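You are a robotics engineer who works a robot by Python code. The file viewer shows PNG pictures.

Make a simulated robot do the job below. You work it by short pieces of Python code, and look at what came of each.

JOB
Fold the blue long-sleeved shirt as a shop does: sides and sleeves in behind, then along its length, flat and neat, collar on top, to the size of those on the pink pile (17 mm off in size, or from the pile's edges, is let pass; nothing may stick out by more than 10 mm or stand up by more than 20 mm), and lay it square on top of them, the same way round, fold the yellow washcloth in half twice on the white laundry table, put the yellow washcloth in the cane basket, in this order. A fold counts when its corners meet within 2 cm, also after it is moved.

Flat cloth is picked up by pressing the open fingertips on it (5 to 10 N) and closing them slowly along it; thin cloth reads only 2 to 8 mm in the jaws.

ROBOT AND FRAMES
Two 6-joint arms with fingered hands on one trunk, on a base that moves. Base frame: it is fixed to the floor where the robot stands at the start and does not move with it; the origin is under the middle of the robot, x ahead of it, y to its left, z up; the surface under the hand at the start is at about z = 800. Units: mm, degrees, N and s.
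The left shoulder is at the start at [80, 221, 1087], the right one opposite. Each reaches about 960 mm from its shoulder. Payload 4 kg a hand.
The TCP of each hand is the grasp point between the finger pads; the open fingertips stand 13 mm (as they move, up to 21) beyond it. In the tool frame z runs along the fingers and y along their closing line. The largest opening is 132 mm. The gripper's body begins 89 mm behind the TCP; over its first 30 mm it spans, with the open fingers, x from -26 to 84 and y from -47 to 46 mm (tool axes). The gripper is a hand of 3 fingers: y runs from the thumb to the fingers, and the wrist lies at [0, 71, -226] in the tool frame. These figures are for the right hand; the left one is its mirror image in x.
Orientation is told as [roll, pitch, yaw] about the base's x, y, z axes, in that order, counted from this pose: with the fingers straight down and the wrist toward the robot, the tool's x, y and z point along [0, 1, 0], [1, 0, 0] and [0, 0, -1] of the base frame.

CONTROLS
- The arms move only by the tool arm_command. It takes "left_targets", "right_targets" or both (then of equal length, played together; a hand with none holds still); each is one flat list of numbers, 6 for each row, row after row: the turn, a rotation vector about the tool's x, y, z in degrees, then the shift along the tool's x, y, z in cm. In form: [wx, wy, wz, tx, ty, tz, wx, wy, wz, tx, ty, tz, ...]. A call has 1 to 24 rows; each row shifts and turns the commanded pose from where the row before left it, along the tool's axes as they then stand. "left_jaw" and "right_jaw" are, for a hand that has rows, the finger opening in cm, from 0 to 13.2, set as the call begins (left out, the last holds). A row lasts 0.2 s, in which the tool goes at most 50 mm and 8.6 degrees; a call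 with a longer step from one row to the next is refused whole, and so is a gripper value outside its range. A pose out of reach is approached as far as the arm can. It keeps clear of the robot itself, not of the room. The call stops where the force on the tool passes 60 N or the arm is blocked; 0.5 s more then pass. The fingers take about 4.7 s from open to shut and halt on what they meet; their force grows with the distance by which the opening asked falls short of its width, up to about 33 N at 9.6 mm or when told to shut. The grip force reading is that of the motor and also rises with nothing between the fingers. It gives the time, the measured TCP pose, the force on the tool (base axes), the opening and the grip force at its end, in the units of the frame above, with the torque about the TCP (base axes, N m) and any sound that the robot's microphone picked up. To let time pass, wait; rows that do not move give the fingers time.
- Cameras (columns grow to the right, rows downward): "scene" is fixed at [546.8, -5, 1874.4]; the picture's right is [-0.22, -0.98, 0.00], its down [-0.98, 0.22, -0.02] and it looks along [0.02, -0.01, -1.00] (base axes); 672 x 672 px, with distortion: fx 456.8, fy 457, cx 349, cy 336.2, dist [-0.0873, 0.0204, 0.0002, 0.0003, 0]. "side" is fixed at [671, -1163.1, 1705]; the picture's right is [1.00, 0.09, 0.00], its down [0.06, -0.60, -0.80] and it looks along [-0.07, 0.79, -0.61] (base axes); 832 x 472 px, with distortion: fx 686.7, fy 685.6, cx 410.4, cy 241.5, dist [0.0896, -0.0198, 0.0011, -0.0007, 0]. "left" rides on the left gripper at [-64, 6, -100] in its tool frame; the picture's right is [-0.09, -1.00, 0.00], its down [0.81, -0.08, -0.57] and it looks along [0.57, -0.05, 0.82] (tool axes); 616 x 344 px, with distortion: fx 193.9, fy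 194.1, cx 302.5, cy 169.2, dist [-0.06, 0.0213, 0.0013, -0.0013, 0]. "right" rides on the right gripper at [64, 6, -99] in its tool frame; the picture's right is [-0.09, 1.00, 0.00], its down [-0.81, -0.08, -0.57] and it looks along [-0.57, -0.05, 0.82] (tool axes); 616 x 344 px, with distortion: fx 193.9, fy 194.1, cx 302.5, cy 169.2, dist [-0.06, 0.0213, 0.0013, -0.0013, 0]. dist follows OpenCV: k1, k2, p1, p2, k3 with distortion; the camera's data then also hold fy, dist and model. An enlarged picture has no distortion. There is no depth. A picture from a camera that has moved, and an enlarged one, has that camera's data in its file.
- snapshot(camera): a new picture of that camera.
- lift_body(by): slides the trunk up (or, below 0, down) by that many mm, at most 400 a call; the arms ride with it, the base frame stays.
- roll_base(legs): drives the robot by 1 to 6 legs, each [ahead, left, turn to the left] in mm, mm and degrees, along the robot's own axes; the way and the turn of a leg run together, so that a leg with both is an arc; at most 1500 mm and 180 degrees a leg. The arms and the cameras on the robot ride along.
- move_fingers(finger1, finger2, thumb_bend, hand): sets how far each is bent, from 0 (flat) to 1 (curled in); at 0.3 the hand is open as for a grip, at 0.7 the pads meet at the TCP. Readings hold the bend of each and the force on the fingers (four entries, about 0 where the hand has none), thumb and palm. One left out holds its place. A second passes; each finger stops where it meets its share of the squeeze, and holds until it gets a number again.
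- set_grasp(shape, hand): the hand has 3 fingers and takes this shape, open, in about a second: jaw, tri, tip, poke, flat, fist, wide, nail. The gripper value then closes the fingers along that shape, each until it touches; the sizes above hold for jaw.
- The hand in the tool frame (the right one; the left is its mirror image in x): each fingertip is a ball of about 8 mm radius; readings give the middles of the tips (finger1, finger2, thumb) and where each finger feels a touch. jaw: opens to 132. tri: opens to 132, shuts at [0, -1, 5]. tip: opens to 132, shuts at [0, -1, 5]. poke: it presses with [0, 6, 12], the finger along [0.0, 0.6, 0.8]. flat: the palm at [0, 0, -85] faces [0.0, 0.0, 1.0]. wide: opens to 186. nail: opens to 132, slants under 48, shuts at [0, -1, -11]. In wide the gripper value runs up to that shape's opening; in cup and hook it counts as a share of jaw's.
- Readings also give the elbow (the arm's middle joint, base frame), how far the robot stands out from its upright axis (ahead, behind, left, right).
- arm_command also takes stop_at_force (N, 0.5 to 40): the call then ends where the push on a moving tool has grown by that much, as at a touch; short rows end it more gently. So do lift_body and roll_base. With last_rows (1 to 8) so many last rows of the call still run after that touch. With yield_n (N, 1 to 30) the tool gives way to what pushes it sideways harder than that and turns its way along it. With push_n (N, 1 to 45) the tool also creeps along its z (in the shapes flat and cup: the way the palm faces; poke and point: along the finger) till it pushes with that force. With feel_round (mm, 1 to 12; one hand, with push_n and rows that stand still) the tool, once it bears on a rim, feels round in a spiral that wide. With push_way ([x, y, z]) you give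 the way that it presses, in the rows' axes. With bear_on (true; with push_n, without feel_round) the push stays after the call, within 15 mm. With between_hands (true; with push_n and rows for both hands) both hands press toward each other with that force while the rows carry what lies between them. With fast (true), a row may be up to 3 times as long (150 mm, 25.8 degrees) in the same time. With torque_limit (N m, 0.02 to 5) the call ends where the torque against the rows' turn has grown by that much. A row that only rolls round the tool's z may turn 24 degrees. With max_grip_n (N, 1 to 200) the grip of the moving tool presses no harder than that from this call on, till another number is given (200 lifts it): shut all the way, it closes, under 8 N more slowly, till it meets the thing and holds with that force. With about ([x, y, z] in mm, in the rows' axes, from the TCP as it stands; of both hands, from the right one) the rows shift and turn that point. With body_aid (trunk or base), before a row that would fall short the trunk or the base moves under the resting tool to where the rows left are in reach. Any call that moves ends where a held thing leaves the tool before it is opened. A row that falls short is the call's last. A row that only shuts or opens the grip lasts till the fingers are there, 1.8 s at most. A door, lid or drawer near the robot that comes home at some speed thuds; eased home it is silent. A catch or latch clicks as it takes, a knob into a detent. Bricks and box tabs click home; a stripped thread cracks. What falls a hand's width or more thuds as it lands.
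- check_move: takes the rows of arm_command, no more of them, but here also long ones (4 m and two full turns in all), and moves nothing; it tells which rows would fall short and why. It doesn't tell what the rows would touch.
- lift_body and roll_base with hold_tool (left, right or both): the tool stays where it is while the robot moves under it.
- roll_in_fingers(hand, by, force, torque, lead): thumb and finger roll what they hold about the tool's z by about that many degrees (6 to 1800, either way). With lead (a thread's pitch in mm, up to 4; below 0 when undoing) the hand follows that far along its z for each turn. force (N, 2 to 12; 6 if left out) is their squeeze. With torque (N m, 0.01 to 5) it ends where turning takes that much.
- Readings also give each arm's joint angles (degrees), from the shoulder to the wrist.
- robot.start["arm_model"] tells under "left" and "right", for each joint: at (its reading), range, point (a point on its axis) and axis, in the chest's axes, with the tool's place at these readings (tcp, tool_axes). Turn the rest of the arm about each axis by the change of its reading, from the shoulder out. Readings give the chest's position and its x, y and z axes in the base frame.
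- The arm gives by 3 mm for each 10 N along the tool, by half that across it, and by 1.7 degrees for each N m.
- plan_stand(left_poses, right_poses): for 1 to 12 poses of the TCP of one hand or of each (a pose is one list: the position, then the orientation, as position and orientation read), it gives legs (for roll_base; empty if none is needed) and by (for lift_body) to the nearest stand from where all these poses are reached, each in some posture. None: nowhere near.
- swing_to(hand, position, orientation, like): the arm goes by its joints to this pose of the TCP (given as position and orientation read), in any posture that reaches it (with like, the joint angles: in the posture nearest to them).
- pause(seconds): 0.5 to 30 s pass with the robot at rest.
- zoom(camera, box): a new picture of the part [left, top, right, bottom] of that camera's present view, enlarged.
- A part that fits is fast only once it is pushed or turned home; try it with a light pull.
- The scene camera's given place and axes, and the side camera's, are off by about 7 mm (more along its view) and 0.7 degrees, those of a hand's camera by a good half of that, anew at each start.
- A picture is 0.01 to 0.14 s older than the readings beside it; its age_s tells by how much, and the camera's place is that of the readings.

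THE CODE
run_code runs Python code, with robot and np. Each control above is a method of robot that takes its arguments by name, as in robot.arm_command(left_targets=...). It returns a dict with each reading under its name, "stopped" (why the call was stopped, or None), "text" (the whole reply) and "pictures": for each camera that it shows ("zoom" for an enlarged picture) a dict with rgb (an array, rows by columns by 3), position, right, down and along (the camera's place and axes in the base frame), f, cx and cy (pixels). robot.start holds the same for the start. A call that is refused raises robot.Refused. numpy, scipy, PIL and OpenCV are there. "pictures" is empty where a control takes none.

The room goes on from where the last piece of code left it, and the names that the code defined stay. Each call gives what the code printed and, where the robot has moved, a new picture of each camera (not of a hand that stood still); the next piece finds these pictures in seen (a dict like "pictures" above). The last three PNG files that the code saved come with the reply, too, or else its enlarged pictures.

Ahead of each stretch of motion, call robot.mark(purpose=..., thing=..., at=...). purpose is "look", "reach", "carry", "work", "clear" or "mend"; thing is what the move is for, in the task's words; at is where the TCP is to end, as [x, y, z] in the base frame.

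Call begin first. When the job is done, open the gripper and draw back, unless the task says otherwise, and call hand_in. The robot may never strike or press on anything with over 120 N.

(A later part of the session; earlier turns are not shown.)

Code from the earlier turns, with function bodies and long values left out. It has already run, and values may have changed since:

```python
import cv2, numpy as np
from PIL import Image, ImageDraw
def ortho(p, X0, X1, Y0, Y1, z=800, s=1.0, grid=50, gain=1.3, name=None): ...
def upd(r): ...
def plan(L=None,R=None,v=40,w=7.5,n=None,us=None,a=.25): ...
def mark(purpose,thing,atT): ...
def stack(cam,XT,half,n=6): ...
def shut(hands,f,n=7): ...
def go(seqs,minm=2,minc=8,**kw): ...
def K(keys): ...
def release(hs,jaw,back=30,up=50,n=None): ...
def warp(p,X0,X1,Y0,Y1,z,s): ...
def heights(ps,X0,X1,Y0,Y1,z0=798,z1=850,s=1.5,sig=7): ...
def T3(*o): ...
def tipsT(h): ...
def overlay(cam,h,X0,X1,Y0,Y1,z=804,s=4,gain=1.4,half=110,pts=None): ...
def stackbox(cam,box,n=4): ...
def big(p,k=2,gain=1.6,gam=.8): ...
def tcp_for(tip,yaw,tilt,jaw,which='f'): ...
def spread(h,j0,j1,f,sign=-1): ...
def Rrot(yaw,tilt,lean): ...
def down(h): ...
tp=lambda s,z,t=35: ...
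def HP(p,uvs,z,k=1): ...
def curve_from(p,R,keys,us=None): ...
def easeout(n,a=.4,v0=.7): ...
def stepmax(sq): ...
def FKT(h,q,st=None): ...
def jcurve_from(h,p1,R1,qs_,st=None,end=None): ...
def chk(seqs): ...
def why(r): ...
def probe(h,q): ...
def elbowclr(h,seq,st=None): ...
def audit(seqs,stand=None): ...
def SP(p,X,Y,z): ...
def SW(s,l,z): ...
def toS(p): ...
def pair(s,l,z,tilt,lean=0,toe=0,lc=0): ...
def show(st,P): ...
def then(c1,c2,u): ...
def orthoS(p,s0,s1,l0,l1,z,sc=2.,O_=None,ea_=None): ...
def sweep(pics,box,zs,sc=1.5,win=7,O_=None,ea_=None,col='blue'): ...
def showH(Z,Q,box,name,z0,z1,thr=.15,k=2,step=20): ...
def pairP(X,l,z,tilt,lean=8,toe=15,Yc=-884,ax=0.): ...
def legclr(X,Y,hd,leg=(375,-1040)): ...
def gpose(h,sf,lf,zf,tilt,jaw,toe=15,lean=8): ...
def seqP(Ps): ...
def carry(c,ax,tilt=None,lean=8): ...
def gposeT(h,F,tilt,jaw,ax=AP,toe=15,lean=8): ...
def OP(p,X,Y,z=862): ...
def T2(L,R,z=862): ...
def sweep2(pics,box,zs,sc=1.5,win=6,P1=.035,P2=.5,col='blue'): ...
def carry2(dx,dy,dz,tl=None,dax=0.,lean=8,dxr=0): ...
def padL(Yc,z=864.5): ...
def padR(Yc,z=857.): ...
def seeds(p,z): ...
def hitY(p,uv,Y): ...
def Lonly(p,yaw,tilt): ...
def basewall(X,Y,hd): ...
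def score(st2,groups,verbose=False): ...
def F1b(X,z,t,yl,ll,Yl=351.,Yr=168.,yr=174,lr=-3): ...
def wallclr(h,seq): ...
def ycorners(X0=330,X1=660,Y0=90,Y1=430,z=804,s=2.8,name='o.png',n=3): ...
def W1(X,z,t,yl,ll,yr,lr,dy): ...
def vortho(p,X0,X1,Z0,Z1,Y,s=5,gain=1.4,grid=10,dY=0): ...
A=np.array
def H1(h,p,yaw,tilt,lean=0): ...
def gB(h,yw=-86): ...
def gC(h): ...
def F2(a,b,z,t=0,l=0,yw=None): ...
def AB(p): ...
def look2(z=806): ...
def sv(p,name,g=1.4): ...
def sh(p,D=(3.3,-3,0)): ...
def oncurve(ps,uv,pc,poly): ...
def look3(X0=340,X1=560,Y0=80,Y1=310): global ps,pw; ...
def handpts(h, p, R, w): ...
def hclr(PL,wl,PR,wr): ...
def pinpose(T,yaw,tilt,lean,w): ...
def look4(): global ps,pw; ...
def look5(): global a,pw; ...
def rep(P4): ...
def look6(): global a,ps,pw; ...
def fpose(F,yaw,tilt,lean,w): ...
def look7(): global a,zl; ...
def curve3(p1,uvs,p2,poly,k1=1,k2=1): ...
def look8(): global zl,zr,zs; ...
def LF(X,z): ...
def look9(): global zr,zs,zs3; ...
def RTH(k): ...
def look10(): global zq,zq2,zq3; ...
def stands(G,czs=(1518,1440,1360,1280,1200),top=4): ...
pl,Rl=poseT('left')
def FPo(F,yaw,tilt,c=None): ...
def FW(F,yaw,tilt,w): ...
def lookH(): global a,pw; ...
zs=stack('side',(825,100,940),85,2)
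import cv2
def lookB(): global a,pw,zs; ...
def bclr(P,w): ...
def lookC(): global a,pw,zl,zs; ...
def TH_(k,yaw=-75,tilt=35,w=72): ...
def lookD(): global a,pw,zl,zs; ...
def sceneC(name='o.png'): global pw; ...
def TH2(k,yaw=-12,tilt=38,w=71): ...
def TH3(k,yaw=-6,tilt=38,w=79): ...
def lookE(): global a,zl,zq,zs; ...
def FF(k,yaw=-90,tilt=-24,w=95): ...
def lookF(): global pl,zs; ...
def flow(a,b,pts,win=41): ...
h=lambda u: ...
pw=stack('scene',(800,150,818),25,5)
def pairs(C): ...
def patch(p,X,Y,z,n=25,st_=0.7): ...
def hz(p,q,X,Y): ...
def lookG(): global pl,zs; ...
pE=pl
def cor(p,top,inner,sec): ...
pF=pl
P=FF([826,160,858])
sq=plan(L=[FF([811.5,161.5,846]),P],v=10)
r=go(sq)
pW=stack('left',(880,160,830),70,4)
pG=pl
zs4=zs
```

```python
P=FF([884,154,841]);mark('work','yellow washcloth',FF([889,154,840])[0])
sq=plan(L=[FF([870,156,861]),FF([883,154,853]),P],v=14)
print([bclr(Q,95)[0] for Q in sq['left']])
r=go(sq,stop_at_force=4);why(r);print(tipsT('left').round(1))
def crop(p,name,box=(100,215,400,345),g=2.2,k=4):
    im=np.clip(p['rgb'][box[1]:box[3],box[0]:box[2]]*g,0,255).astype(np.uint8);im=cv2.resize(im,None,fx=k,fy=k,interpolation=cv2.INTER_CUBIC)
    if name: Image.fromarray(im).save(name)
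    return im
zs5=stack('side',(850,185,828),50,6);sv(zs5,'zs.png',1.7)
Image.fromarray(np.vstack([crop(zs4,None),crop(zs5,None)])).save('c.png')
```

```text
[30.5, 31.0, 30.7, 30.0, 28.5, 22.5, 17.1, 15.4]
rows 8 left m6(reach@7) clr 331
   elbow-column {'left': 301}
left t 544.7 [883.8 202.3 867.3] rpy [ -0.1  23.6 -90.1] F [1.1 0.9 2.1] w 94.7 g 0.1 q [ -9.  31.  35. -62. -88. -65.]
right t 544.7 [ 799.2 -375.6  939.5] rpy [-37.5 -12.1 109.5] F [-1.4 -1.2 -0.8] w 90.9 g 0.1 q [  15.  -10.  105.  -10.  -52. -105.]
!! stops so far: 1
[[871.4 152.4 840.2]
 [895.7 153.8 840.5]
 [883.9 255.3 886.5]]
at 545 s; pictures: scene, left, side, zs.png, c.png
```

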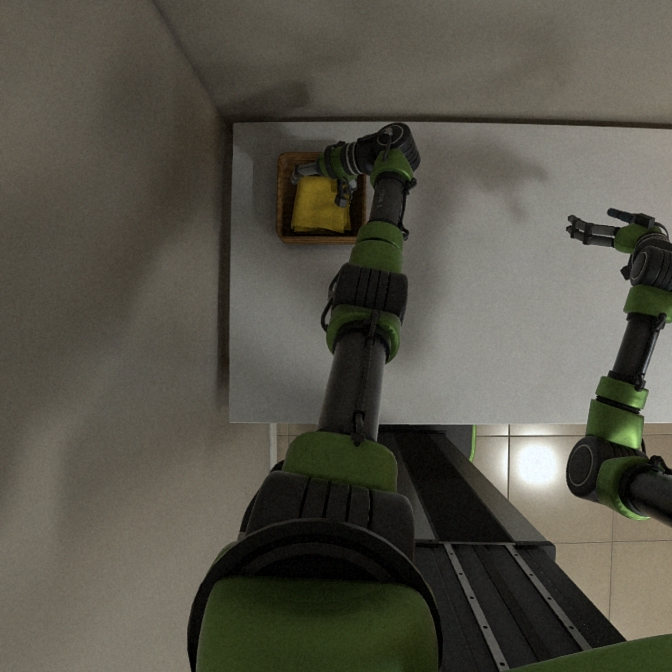

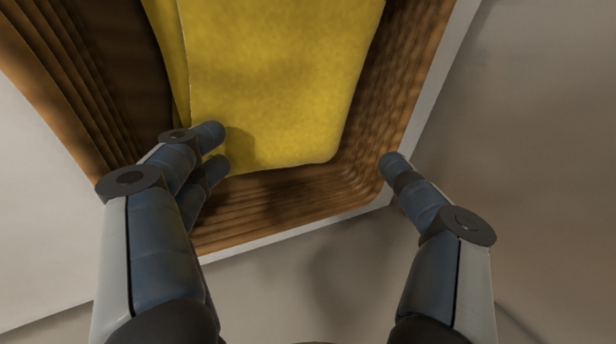

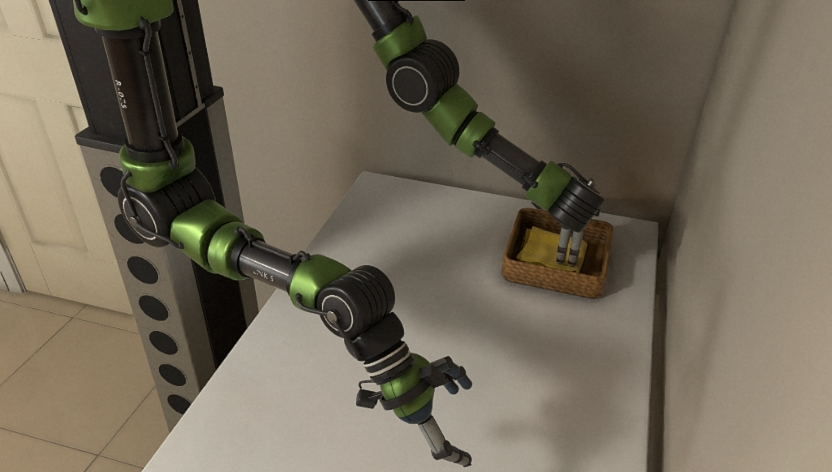

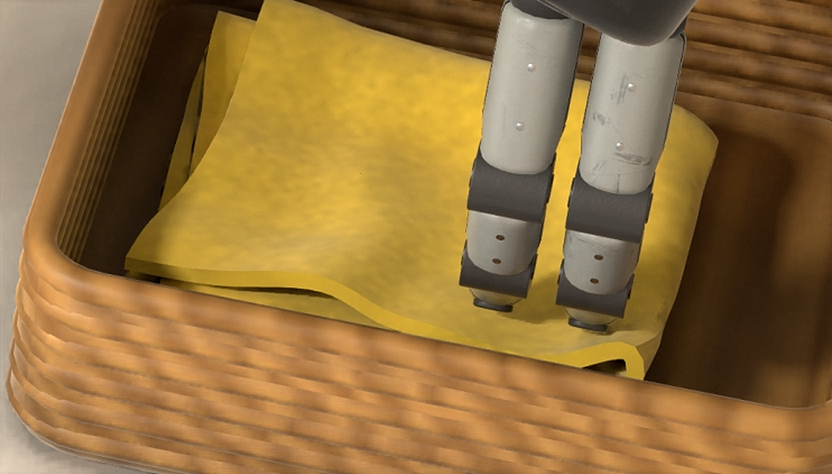

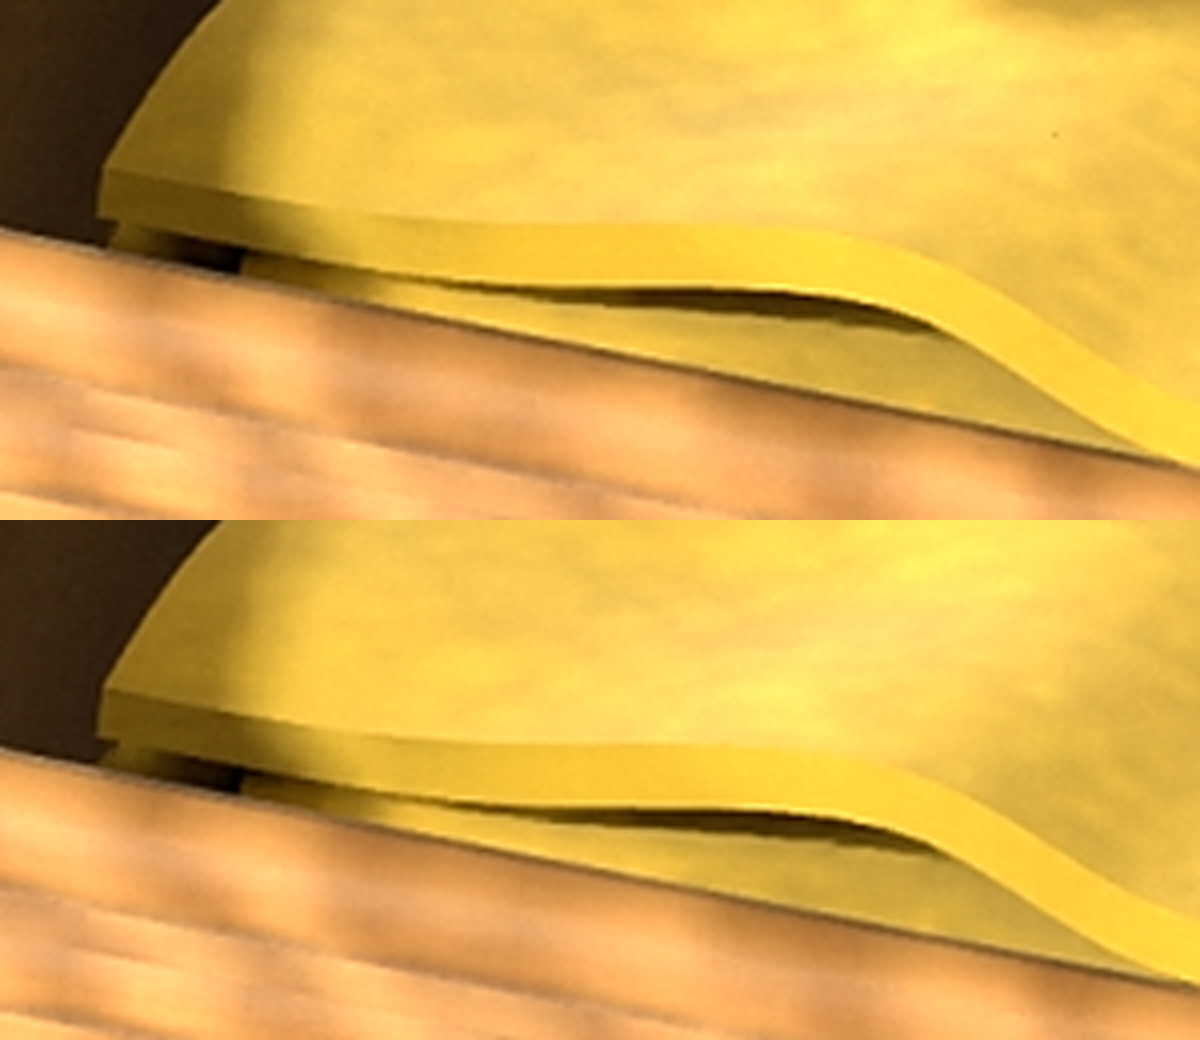

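```python
def sceneD(name='o.png'):
    global pw
    pw=stack('scene',(795,150,820),22,8);return ortho(sh(pw),770,830,115,195,z=820,s=11,grid=10,gain=2.3,name=name)
o0=sceneD(None);pw0=pw
for ln in (-3,0,3):
    P=fpose([889,154,841],-90,-24,ln,95);print(ln,P[0].round(1),(P[0]+P[1]@A([12,55.5,5])).round(1),end=' ');audit(plan(L=[P],v=2.5))
Image.fromarray(o0).save('o.png')
```

```text
-3 [889.3 202.7 868.1] [901.  154.3 840.4] rows 3 left m-0(reach@2) clr 332
   elbow-column {'left': 388}
0 [889.  202.7 868.1] [901. 154. 841.] rows 3 left m4(reach@2) clr 332
   elbow-column {'left': 381}
3 [888.7 202.7 868.1] [901.  153.7 841.6] rows 3 left m7(reach@0) clr 332
   elbow-column {'left': 368}
at 545 s; pictures: o.png
```

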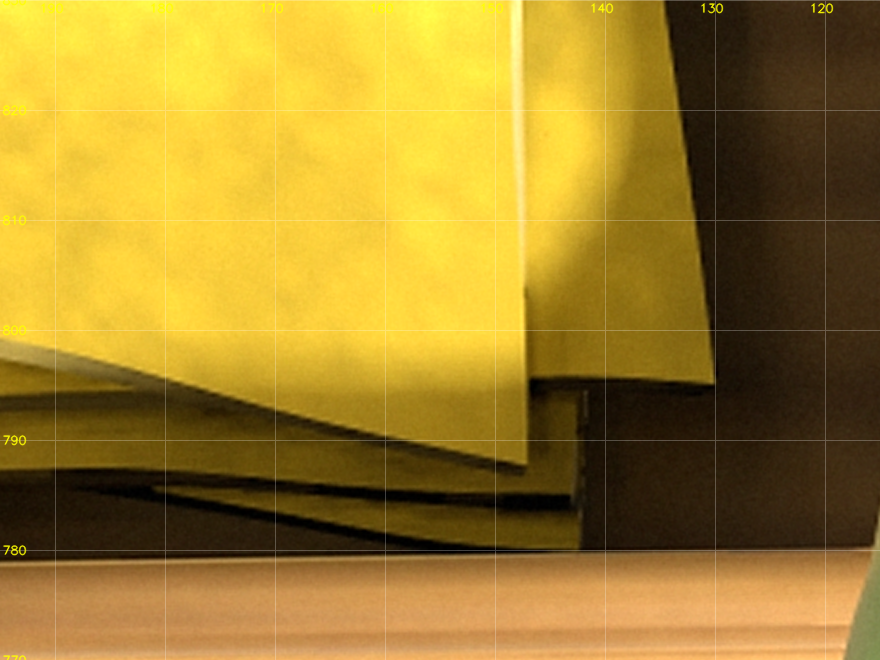

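```python
P=fpose([889,153.5,840.5],-90,-24,0,95);mark('work','yellow washcloth',P[0])
r=go(plan(L=[P],v=2.5),stop_at_force=4);why(r);print(tipsT('left').round(1))
zs6=stack('side',(850,185,828),50,6);sv(zs6,'zs.png',1.7)
Image.fromarray(np.vstack([crop(zs5,None),crop(zs6,None)])).save('c.png')
o1=sceneD()
```

```text
rows 3 left m4(reach@2) clr 332
   elbow-column {'left': 382}
left t 545.7 [889.2 202.1 867.4] rpy [ -0.2  24.1 -90.2] F [1.3 0.8 1.2] w 94.7 g 0.0 q [ -9.  34.  31. -63. -87. -63.]
right t 545.7 [ 799.5 -375.7  939.4] rpy [-37.5 -12.1 109.5] F [-1.  -1.3 -0.8] w 90.9 g 0.0 q [  15.  -10.  105.  -10.  -52. -105.]
!! stops so far: 1
[[876.8 152.5 839.9]
 [901.1 153.9 840.2]
 [889.4 255.  887.1]]
at 546 s; pictures: scene, left, side, zs.png, c.png, o.png
```

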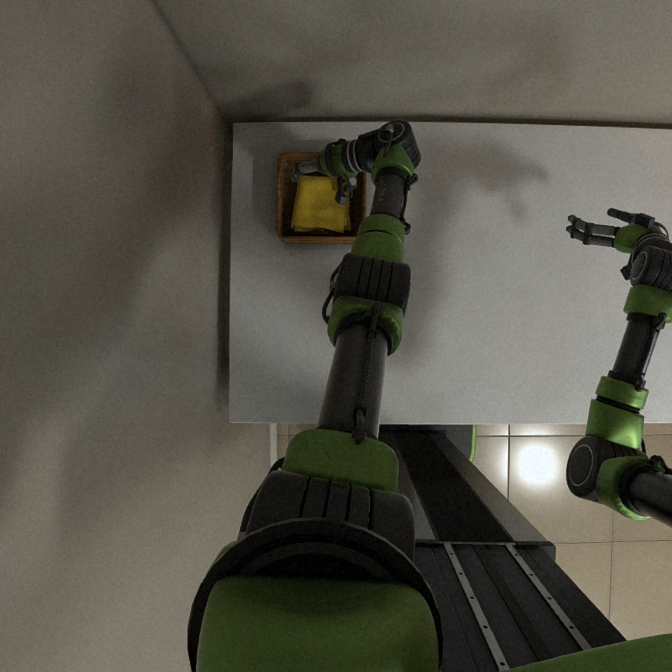

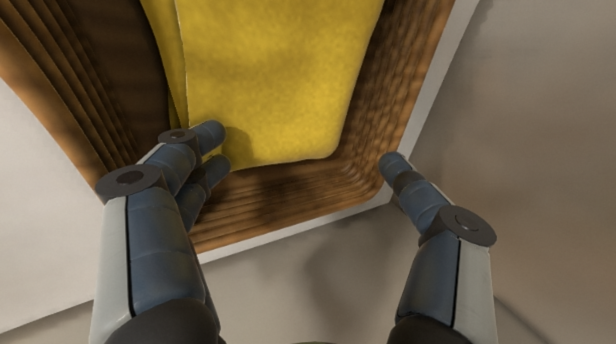

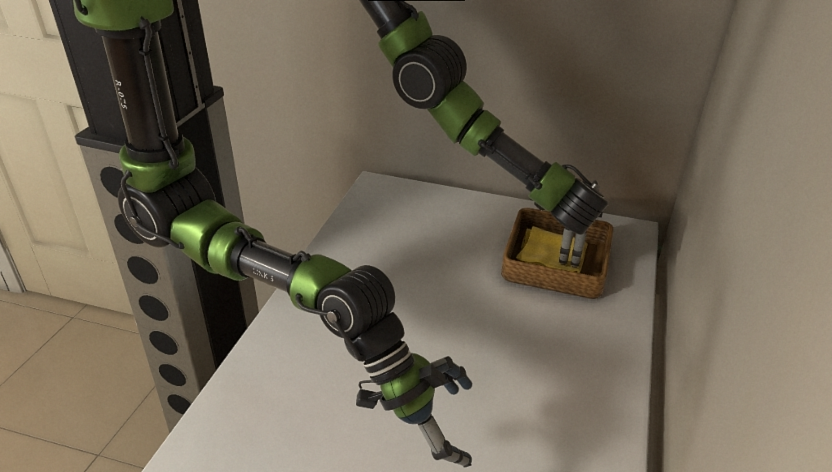

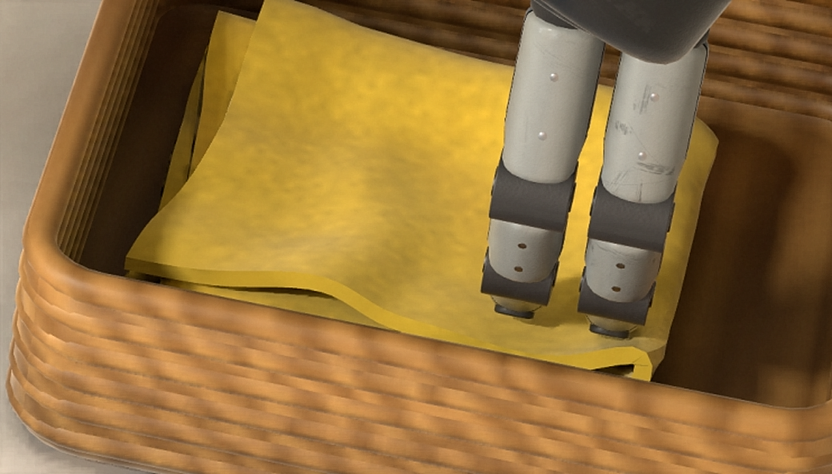

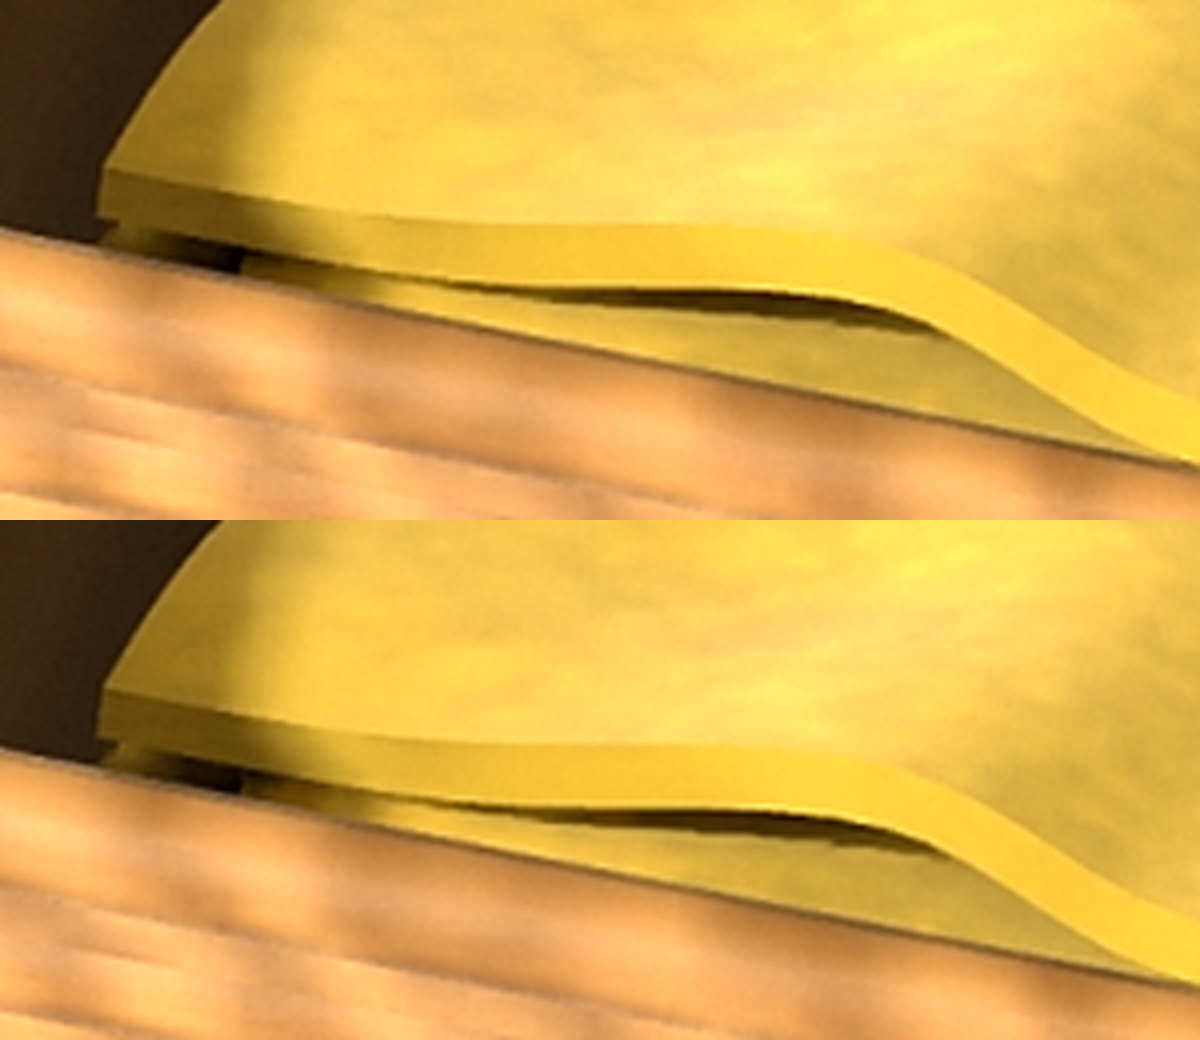

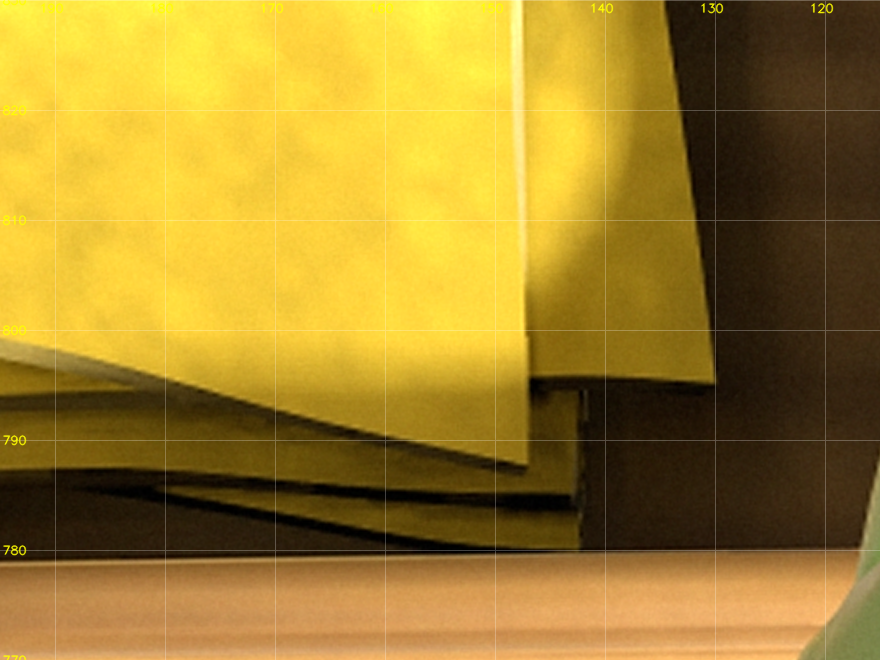

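```python
Pa=fpose([890,153.5,838],-90,-24,1,95);P=fpose([894,153.5,837.5],-90,-24,2.5,95);mark('work','yellow washcloth',P[0])
r=go(plan(L=[Pa,P],v=2.5),stop_at_force=4);why(r);print(tipsT('left').round(1))
zs7=stack('side',(850,185,828),50,6);sv(zs7,'zs.png',1.7)
Image.fromarray(np.vstack([crop(zs6,None),crop(zs7,None)])).save('c.png')
o2=sceneD()
```

```text
rows 3 left m4(reach@0) clr 332
   elbow-column {'left': 383}
left t 546.7 [893.  201.9 865.1] rpy [  2.2  24.2 -90.1] F [1.1 0.7 1.7] w 94.7 g 0.2 q [ -9.  32.  33. -63. -86. -62.]
right t 546.7 [ 799.3 -375.6  939.4] rpy [-37.5 -12.1 109.5] F [-1.2 -1.4 -0.6] w 90.9 g 0.0 q [  15.  -10.  105.  -10.  -52. -105.]
!! stops so far: 1
[[880.8 152.4 837. ]
 [905.1 153.5 838.3]
 [893.2 254.7 884.9]]
at 547 s; pictures: scene, left, side, zs.png, c.png, o.png
```

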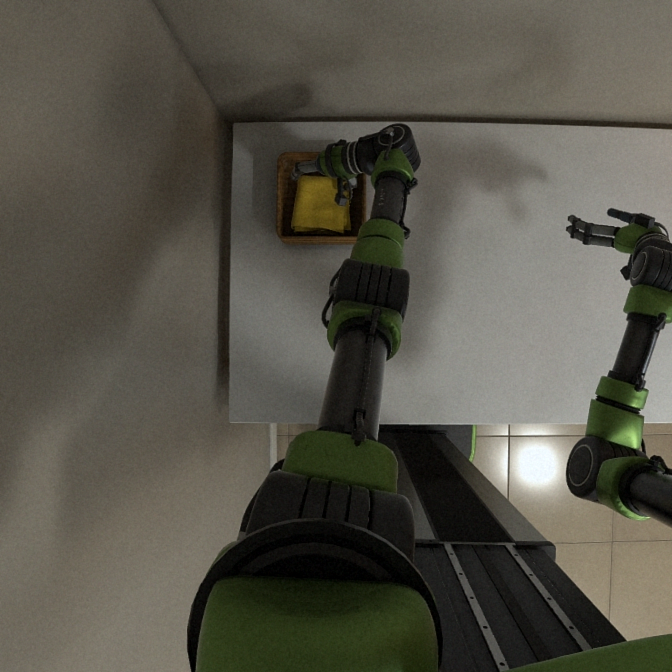

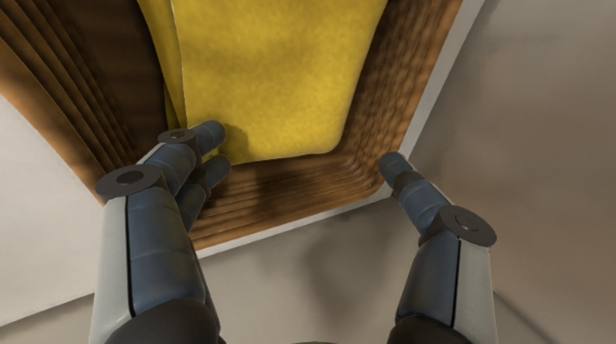

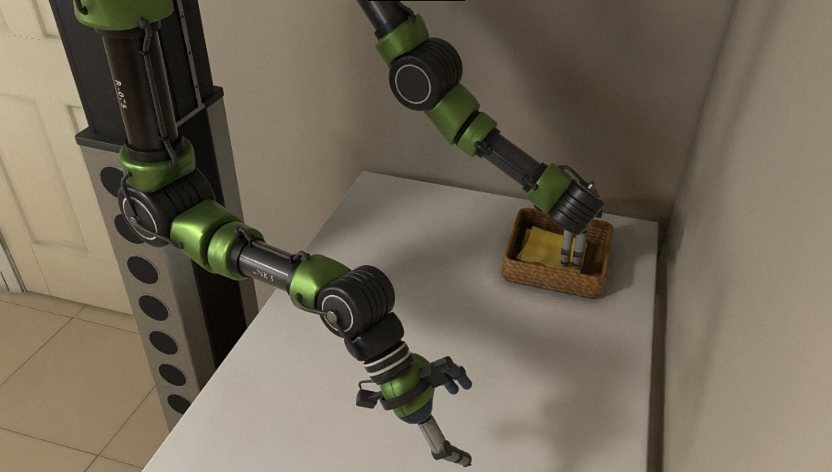

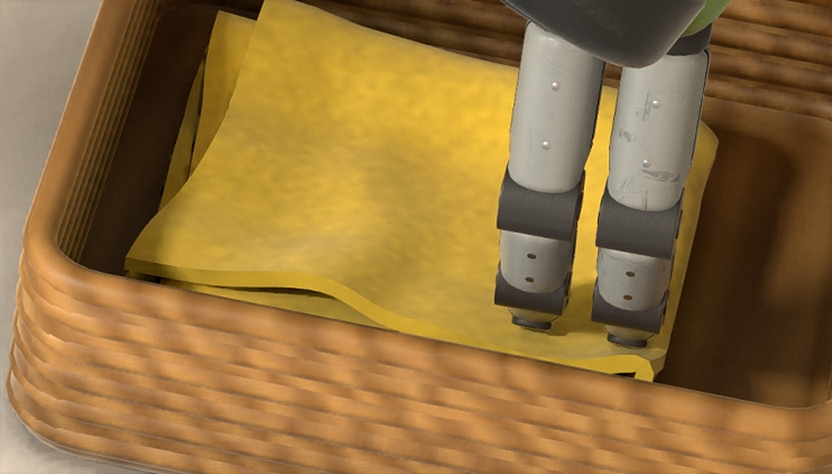

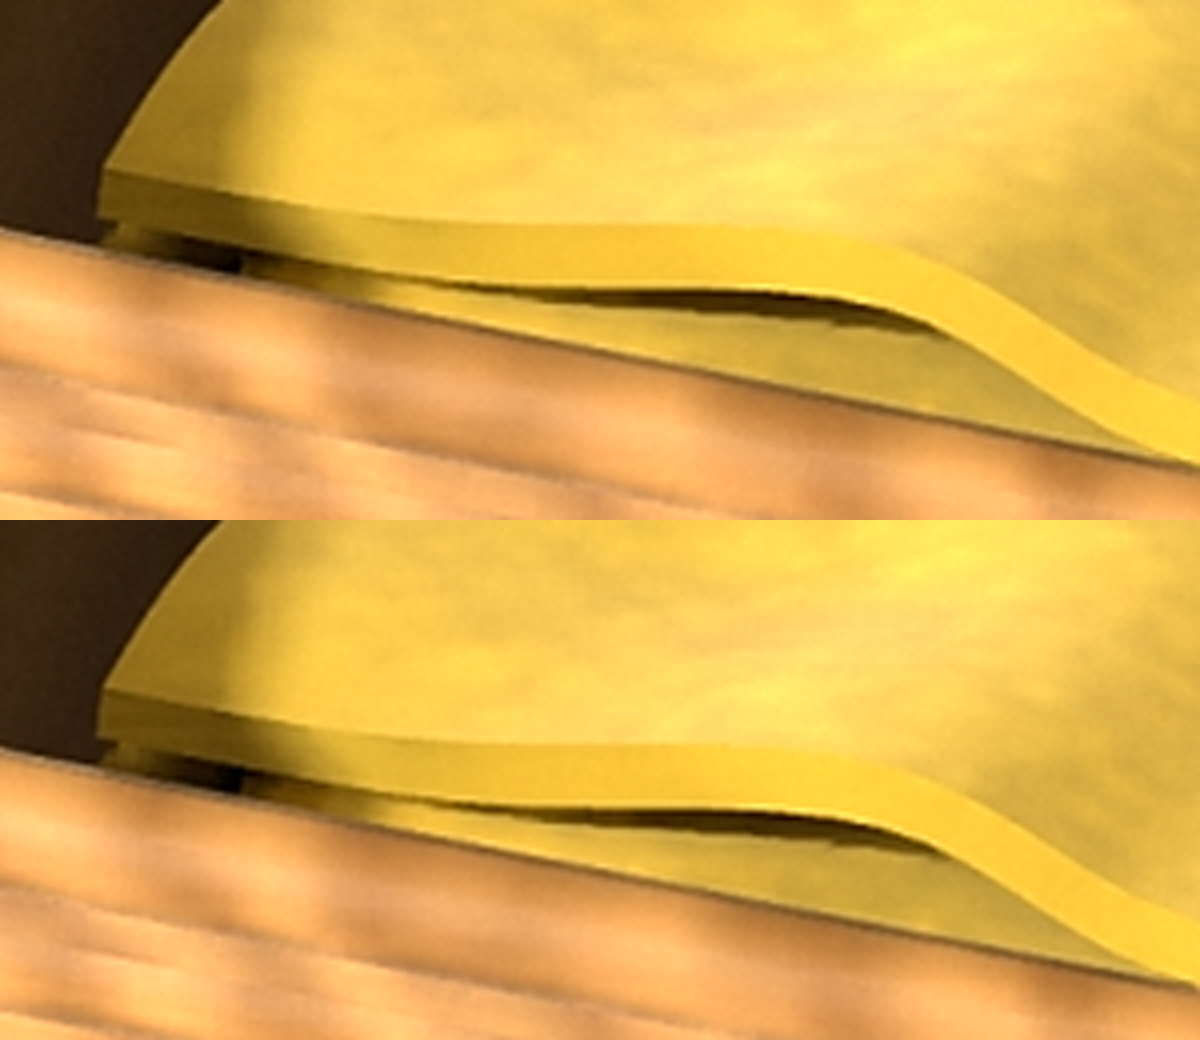

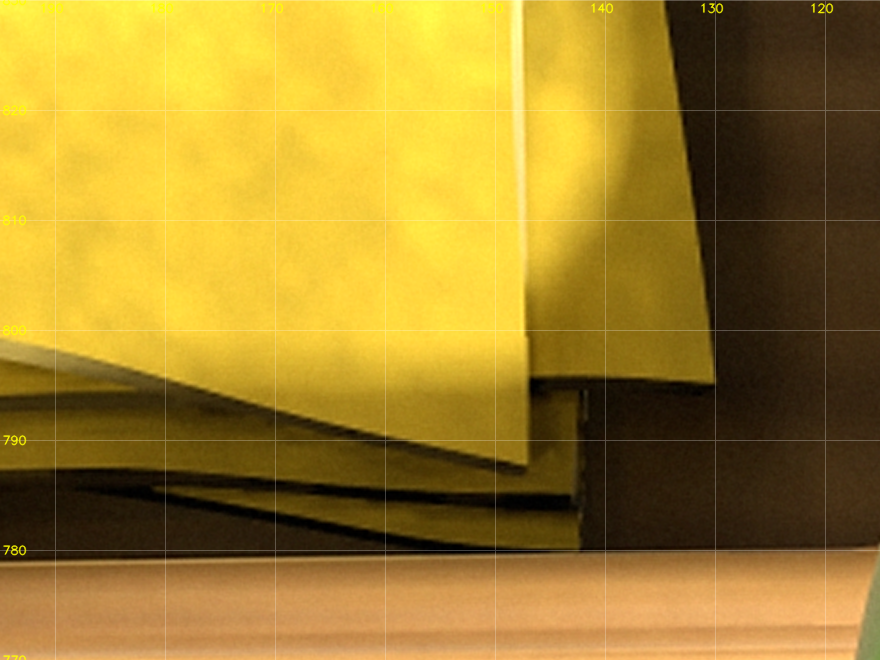

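```python
P=fpose([809,166,833.5],-90,-24,2,95);mark('reach','yellow washcloth',P[0])
sq=plan(L=[fpose([892,154,853],-90,-24,3,95),fpose([850,160,860],-90,-24,2.5,95),fpose([810,166,850],-90,-24,2,95),fpose([809,166,843],-90,-24,2,95)],v=16)
print([bclr(Q,95)[0] for Q in sq['left']],bclr(P,95))
r=go(sq);why(r);print(tipsT('left').round(1))
r=upd(robot.pause(seconds=0.5));F0=A(r['force'] if 'force' in r else r['left']['force']) if False else None
print(r['text'][:700])
lookG()
```

```text
[14.3, 18.3, 23.0, 26.2, 28.9, 31.0, 32.1, 32.5, 26.8, 20.7, 18.9, 18.5] (16.9, 0, 10)
rows 12 left m6(reach@0) clr 331
   elbow-column {'left': 275}
left t 549.5 [809.  214.9 870.3] rpy [  2.5  24.1 -89.6] F [1.2 0.7 2. ] w 94.7 g 0.1 q [ -9.  12.  65. -63. -92. -72.]
right t 549.5 [ 799.4 -375.5  939.5] rpy [-37.5 -12.1 109.5] F [-1.1 -1.2 -0.8] w 90.9 g 0.1 q [  15.  -10.  105.  -10.  -52. -105.]
!! stops so far: 1
[[797.3 165.4 842.2]
 [821.5 166.6 843.6]
 [808.8 267.8 890. ]]
time_s: 550.0
left_position: [836.8, 24.5, 870.1]
left_orientation: [2.5, 24.1, -102.8]
left_wrist_force: [1.4, 0.4, 1.8]
left_mean force: [1.29, 0.45, 1.85]
left_moment: [-0.19, 0.14, 0.23]
left_gripper_width: 94.7
left_grip_force: 0.0
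left_shape: jaw
left_bend: [0.41, 0.41, 0.41]
left_finger forces: [0.0, 0.0, 0.0, 0.0, 0.0, 0.0]
left_fingertips: [[-12.3, 56.6, 4.9], [12.0, 55.1, 5.1], [0.0, -56.3, 3.6]]
left_joint angles: [-9.4, 12.3, 0.0, 65.1, -63.0, -91.9, -72.3]
left_elbow: [492.0, 4.0, 1160.0]
right_position: [692.4, -548.1, 939.4]
right_orientation: [-37.5, -12.1, 96.3]
right_wrist_force: [-1.3, -1.0, -0.7]
right_mean force: [-1.48, -0.91, -0.67]
right_moment: [0.15, -0.22, 0.05]
ri
at 550 s; pictures: scene, left, side, zs.png, q.png, o.png
```

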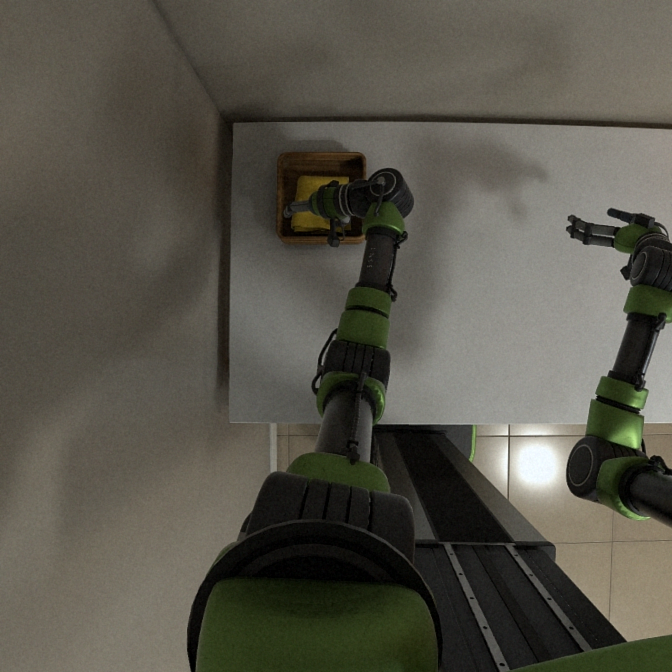

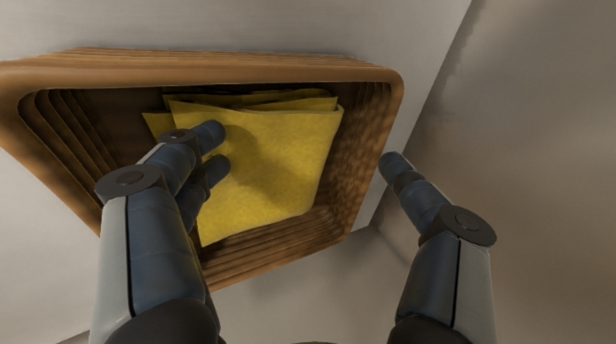

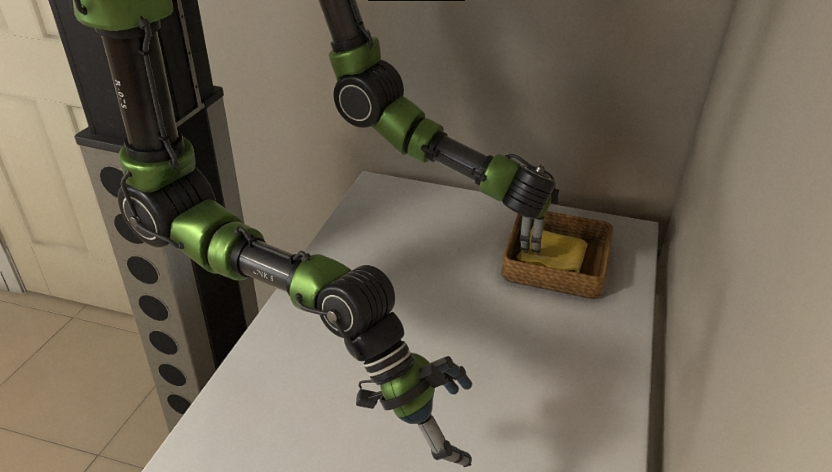

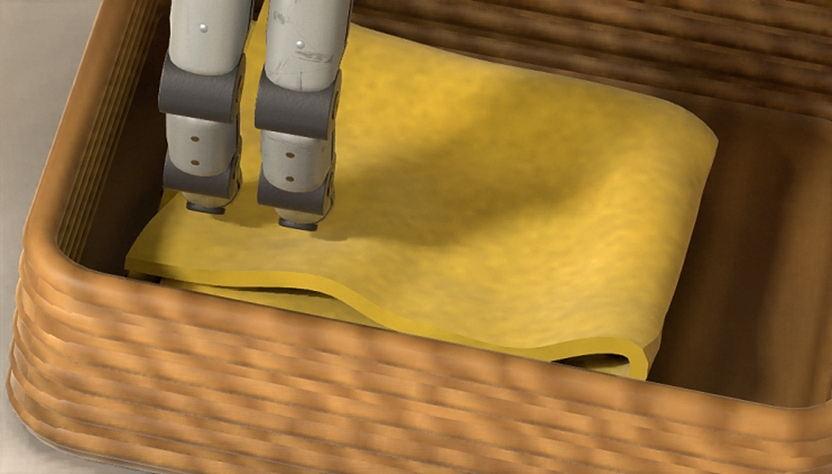

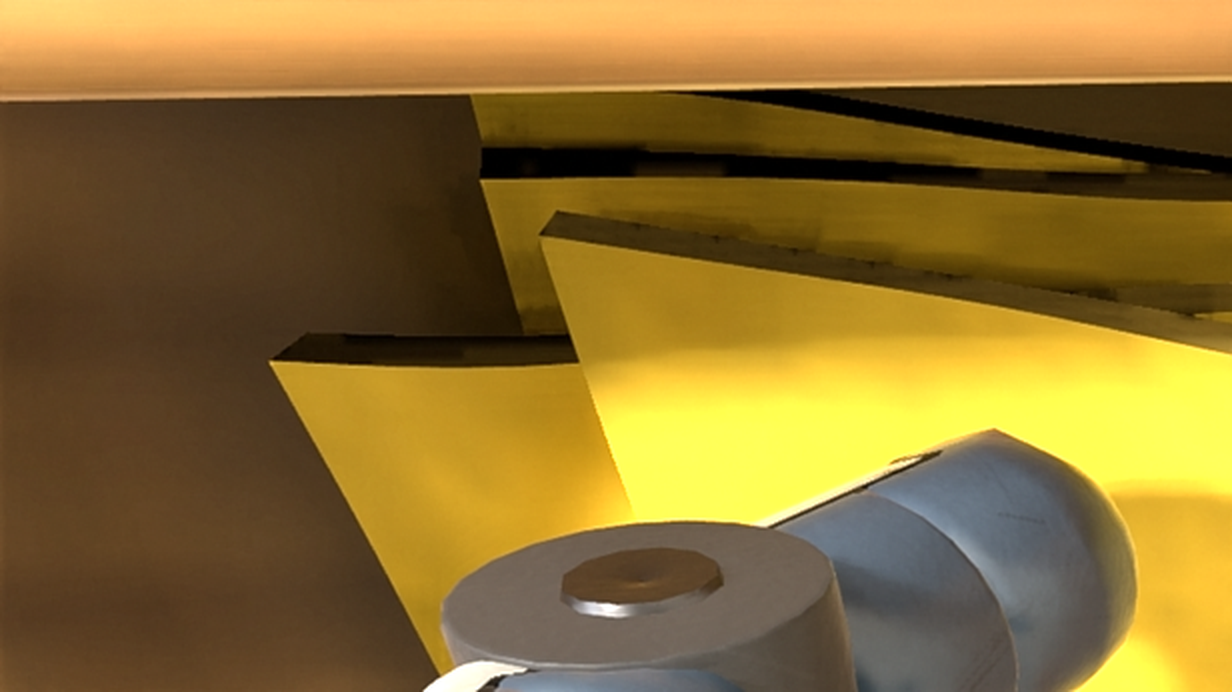

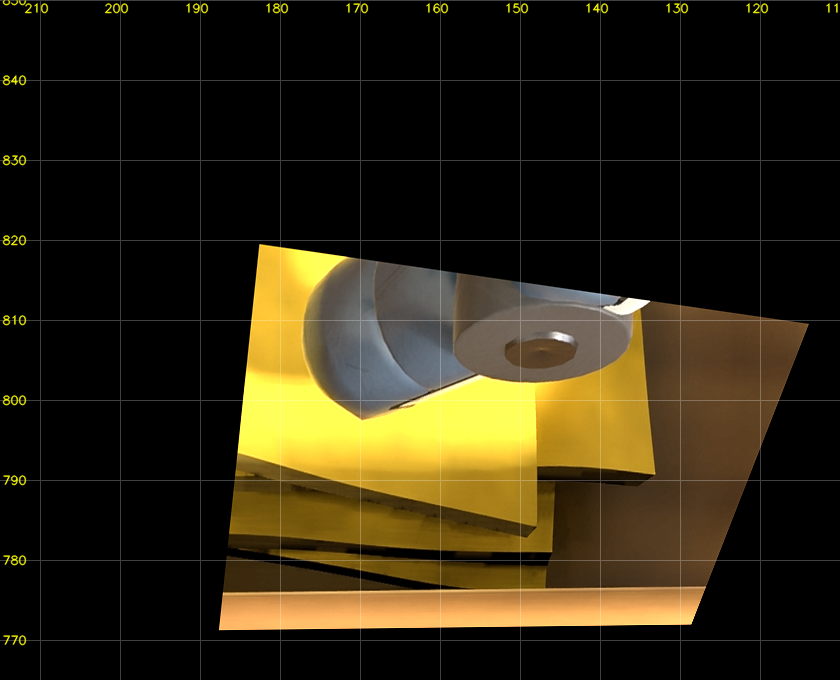

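```python
pH=pl
def ff(r): print([l for l in r['text'].split('\n') if l.startswith('left_finger forces') or l.startswith('left_wrist_force') or l.startswith('left_touch')])
Pa=fpose([809,166,832.5],-90,-24,2,95);P=fpose([811,163,832.3],-90,-24,2,95);mark('work','yellow washcloth',P[0])
sq=plan(L=[Pa],v=4);sq['left']=list(sq['left'])+[fpose([810,164.5,832.4],-90,-24,2,95),P]
r=go(sq,stop_at_force=5);why(r);ff(r);print(tipsT('left').round(1))
lookG()
```

```text
rows 6 left m23(wrist@0) clr 330
   elbow-column {'left': 277}
left t 551.6 [810.3 211.5 859.6] rpy [  1.9  23.6 -89.9] F [1.4 1.1 2.1] w 94.7 g 0.0 q [-10.  14.  62. -62. -91. -71.]
right t 551.6 [ 799.3 -375.5  939.4] rpy [-37.5 -12.1 109.5] F [-1.3 -1.1 -0.7] w 90.9 g 0.0 q [  15.  -10.  105.  -10.  -52. -105.]
!! stops so far: 1
['left_wrist_force: [1.6, 0.8, 2.1]', 'left_finger forces: [0.0, 0.0, 0.0, 0.0, 0.0, 0.0]']
[[798.3 161.8 832.1]
 [822.6 162.9 833.2]
 [810.3 264.6 878.8]]
at 552 s; pictures: scene, left, side, zs.png, q.png, o.png
```

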